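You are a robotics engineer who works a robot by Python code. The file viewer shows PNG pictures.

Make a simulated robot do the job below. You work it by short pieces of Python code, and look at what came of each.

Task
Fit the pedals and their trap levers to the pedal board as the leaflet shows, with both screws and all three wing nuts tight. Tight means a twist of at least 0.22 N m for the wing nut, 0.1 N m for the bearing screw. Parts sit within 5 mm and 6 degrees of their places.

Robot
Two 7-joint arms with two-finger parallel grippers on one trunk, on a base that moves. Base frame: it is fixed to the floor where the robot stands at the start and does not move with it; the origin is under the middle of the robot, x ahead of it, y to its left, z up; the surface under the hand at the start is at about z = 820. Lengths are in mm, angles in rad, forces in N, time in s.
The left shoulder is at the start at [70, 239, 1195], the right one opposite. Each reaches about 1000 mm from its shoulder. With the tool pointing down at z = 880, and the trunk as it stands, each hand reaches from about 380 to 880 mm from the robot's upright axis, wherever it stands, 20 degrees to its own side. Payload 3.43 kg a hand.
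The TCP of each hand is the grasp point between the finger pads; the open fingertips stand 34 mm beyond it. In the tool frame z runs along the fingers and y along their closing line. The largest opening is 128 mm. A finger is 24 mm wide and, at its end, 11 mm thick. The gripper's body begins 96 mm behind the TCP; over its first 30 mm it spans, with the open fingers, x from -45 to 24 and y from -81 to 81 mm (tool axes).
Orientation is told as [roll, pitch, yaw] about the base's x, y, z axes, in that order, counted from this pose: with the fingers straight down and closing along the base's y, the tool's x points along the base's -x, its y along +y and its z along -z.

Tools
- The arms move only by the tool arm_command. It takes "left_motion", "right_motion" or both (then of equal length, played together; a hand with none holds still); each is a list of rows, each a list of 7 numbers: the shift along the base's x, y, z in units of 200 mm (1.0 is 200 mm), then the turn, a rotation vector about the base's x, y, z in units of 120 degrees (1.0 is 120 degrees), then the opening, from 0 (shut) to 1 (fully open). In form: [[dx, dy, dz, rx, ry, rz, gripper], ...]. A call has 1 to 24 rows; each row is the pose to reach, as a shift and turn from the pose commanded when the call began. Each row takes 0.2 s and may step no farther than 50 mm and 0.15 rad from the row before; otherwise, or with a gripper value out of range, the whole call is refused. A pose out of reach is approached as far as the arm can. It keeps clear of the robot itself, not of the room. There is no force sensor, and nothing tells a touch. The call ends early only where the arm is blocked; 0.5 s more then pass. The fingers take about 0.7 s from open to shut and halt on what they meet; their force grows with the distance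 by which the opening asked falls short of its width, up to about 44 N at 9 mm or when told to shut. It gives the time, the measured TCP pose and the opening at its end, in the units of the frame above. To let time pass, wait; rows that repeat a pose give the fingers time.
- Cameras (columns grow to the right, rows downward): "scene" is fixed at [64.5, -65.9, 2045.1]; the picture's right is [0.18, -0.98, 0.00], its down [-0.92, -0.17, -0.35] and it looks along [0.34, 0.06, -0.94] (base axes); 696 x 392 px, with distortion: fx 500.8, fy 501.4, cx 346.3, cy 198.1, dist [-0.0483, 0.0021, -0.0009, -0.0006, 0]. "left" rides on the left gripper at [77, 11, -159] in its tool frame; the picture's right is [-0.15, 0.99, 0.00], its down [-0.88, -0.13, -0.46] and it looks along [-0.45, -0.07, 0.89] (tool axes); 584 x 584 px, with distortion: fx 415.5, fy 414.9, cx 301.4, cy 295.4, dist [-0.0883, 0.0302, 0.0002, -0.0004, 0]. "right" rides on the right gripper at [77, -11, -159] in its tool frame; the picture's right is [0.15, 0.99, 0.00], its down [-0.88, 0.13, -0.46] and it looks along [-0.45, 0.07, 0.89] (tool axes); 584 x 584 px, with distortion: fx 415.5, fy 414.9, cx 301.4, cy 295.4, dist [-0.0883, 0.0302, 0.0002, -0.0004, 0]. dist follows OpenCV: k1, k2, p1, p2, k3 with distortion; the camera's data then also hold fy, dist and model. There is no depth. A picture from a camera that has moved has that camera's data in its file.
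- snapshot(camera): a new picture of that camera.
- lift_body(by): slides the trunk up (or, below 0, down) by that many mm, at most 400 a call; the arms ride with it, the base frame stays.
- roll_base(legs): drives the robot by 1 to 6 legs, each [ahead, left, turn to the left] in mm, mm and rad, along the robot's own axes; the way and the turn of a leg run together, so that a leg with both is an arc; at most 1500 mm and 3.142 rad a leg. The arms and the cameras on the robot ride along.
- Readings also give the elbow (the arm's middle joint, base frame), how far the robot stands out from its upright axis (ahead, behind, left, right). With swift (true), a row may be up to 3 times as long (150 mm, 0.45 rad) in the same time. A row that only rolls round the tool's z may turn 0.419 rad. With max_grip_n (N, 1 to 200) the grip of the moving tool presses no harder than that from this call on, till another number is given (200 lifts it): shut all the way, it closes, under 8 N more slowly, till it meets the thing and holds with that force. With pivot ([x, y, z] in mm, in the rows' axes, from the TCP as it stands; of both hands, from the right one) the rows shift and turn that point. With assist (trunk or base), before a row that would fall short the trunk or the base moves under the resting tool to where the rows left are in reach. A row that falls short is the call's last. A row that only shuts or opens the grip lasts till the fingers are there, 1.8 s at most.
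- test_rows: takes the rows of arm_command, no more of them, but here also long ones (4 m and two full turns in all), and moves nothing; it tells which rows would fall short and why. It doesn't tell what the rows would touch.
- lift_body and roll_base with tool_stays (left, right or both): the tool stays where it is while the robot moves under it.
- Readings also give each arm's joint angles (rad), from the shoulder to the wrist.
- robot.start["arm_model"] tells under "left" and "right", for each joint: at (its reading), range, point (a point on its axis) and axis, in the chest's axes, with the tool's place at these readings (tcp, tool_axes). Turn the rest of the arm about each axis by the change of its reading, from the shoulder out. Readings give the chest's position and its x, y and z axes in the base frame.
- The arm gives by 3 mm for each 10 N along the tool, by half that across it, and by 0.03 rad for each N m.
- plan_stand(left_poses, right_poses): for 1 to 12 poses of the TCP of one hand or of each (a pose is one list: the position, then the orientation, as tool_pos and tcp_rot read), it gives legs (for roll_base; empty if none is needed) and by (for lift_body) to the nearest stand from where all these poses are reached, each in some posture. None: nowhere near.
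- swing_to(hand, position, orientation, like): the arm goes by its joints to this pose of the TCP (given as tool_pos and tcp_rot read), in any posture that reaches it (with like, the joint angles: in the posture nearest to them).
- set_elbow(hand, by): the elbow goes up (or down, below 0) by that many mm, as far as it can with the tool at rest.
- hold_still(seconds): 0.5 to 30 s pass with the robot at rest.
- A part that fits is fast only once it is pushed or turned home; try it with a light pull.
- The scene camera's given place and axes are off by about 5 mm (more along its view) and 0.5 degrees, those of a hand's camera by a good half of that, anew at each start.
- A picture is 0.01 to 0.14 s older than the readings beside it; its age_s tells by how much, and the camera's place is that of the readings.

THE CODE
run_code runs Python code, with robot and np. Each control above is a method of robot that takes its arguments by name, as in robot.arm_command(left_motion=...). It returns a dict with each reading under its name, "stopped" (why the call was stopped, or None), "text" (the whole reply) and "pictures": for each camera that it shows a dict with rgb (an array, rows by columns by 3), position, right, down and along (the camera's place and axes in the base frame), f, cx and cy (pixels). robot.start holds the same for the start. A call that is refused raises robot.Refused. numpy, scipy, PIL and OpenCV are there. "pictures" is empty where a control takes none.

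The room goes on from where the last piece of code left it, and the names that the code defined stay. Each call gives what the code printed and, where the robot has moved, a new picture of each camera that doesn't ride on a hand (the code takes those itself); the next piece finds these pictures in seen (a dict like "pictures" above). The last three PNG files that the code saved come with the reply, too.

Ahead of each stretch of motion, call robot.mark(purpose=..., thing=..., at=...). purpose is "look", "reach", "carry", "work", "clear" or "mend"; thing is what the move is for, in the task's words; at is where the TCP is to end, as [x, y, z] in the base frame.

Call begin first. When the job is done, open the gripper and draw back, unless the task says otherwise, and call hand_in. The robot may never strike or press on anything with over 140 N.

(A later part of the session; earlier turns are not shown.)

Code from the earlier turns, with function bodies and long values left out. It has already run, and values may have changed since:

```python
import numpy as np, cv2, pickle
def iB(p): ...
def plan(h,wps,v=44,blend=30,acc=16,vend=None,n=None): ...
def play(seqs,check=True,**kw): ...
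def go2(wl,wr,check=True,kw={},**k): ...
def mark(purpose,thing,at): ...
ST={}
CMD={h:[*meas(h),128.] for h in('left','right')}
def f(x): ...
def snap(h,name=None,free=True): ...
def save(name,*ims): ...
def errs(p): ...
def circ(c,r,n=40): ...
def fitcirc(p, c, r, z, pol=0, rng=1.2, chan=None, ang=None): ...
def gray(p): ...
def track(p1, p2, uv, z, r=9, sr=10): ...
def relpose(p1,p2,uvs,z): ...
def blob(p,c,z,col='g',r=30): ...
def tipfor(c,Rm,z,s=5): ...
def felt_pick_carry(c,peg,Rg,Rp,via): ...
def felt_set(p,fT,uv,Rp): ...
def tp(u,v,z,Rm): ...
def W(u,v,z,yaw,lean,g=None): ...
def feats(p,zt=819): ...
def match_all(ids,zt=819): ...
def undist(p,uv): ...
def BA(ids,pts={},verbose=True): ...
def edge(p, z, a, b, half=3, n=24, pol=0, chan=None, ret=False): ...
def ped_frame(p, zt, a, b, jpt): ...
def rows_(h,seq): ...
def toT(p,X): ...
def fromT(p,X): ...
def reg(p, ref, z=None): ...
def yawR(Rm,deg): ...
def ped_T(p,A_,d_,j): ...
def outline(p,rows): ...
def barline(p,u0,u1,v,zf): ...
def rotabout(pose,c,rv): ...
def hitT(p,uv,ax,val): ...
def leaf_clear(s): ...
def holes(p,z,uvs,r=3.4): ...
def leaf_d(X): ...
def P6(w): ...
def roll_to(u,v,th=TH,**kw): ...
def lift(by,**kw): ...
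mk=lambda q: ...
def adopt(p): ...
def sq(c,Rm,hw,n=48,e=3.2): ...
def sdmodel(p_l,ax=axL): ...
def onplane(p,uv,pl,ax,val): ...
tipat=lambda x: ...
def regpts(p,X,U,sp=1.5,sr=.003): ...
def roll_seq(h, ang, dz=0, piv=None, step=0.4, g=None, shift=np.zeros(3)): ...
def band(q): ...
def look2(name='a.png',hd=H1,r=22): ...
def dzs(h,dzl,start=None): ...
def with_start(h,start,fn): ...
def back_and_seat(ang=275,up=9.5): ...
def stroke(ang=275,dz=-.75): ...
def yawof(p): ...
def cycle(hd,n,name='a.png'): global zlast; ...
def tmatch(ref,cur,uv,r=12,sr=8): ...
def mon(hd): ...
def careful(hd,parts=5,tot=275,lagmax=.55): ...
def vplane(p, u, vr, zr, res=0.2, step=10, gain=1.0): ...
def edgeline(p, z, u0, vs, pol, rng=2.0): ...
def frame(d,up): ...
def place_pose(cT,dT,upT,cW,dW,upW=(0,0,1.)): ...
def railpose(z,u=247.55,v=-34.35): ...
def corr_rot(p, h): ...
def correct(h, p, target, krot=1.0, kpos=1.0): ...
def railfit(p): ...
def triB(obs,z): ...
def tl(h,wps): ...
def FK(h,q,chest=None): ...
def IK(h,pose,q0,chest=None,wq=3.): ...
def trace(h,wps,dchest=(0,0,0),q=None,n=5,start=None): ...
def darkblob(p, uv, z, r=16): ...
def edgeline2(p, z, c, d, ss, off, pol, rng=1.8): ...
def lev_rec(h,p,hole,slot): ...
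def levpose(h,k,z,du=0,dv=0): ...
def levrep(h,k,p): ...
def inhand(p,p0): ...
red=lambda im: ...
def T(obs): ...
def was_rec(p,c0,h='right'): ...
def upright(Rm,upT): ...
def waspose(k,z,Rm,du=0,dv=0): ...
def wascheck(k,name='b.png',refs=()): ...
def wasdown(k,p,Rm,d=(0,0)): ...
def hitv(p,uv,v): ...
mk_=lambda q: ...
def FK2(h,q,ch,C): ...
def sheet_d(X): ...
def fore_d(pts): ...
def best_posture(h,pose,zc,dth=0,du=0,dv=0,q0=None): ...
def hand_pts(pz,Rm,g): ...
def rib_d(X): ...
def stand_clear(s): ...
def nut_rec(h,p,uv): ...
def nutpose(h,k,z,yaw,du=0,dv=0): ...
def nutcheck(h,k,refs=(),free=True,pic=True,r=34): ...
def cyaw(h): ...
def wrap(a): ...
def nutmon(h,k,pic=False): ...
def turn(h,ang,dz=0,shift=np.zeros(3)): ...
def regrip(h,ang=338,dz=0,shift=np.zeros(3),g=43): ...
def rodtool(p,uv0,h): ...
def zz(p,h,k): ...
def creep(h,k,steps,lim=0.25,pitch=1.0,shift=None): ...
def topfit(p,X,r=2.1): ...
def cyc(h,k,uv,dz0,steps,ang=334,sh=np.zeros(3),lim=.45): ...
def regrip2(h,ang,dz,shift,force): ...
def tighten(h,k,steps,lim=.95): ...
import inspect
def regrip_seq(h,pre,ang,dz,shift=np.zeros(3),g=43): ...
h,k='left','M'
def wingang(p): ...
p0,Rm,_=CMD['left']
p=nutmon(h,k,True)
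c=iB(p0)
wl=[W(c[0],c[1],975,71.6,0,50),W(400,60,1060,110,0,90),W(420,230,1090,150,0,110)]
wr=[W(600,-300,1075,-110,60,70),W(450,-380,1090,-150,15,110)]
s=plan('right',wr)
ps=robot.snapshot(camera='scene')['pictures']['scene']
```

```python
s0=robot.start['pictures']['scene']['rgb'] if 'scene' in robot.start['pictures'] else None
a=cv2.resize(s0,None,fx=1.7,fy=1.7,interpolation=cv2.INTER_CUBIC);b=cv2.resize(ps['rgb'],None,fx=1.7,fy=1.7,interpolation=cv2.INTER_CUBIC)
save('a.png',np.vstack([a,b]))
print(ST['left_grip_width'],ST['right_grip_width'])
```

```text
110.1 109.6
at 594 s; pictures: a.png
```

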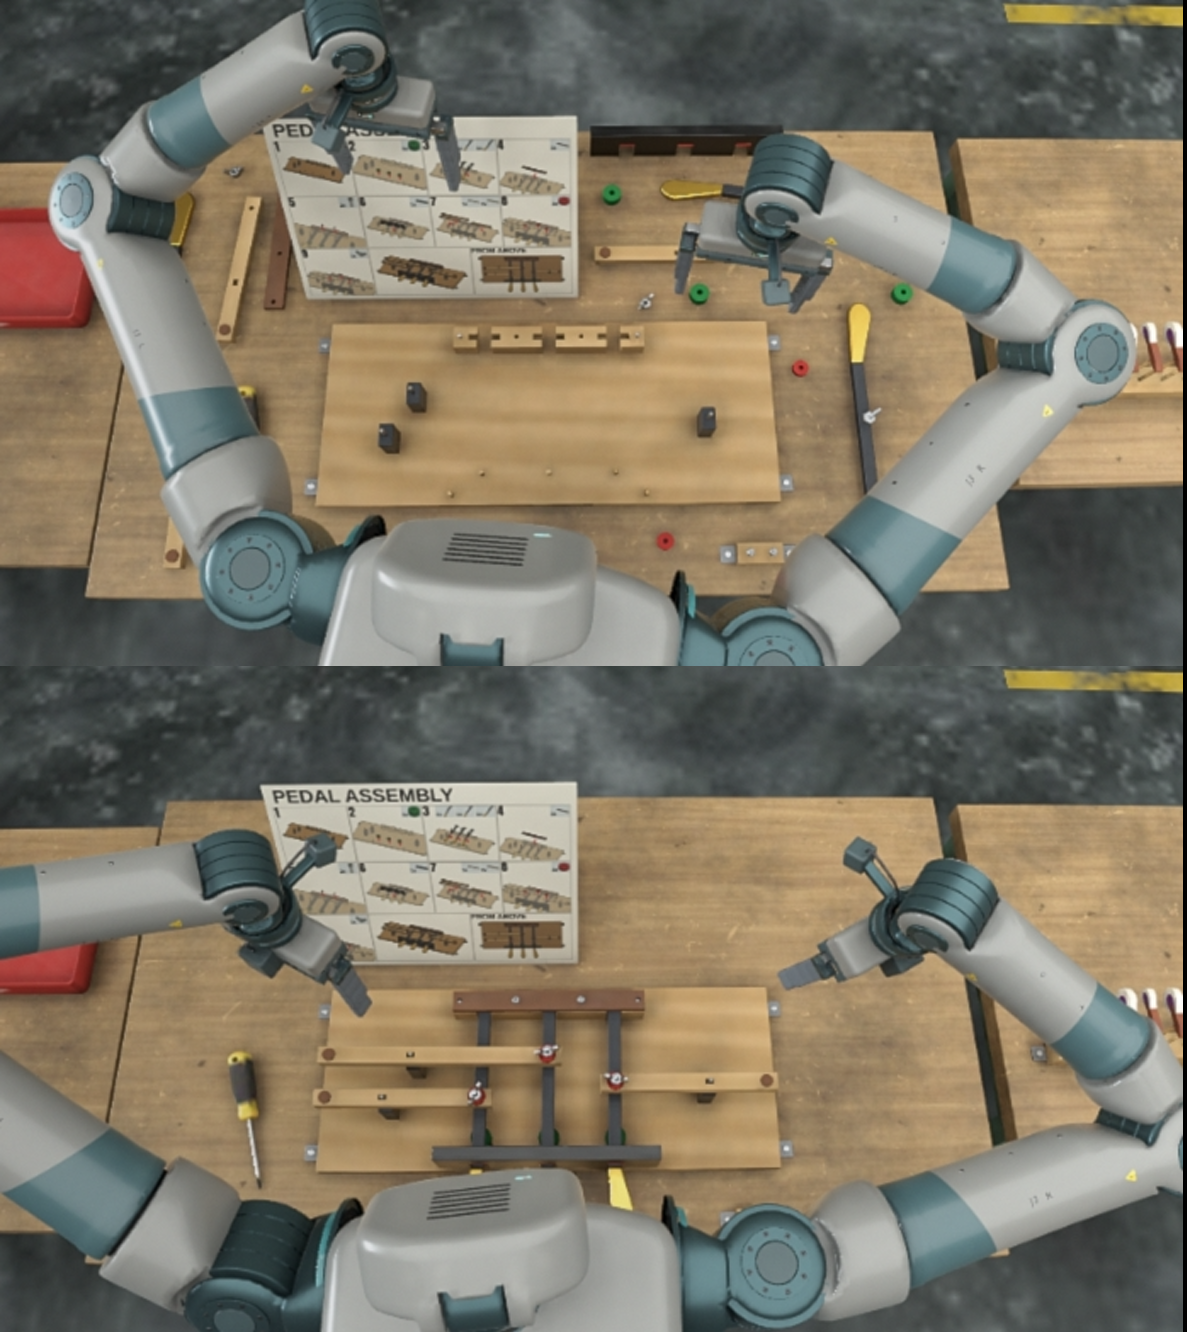

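Request:
hand_in()

```text
Handed in.
```

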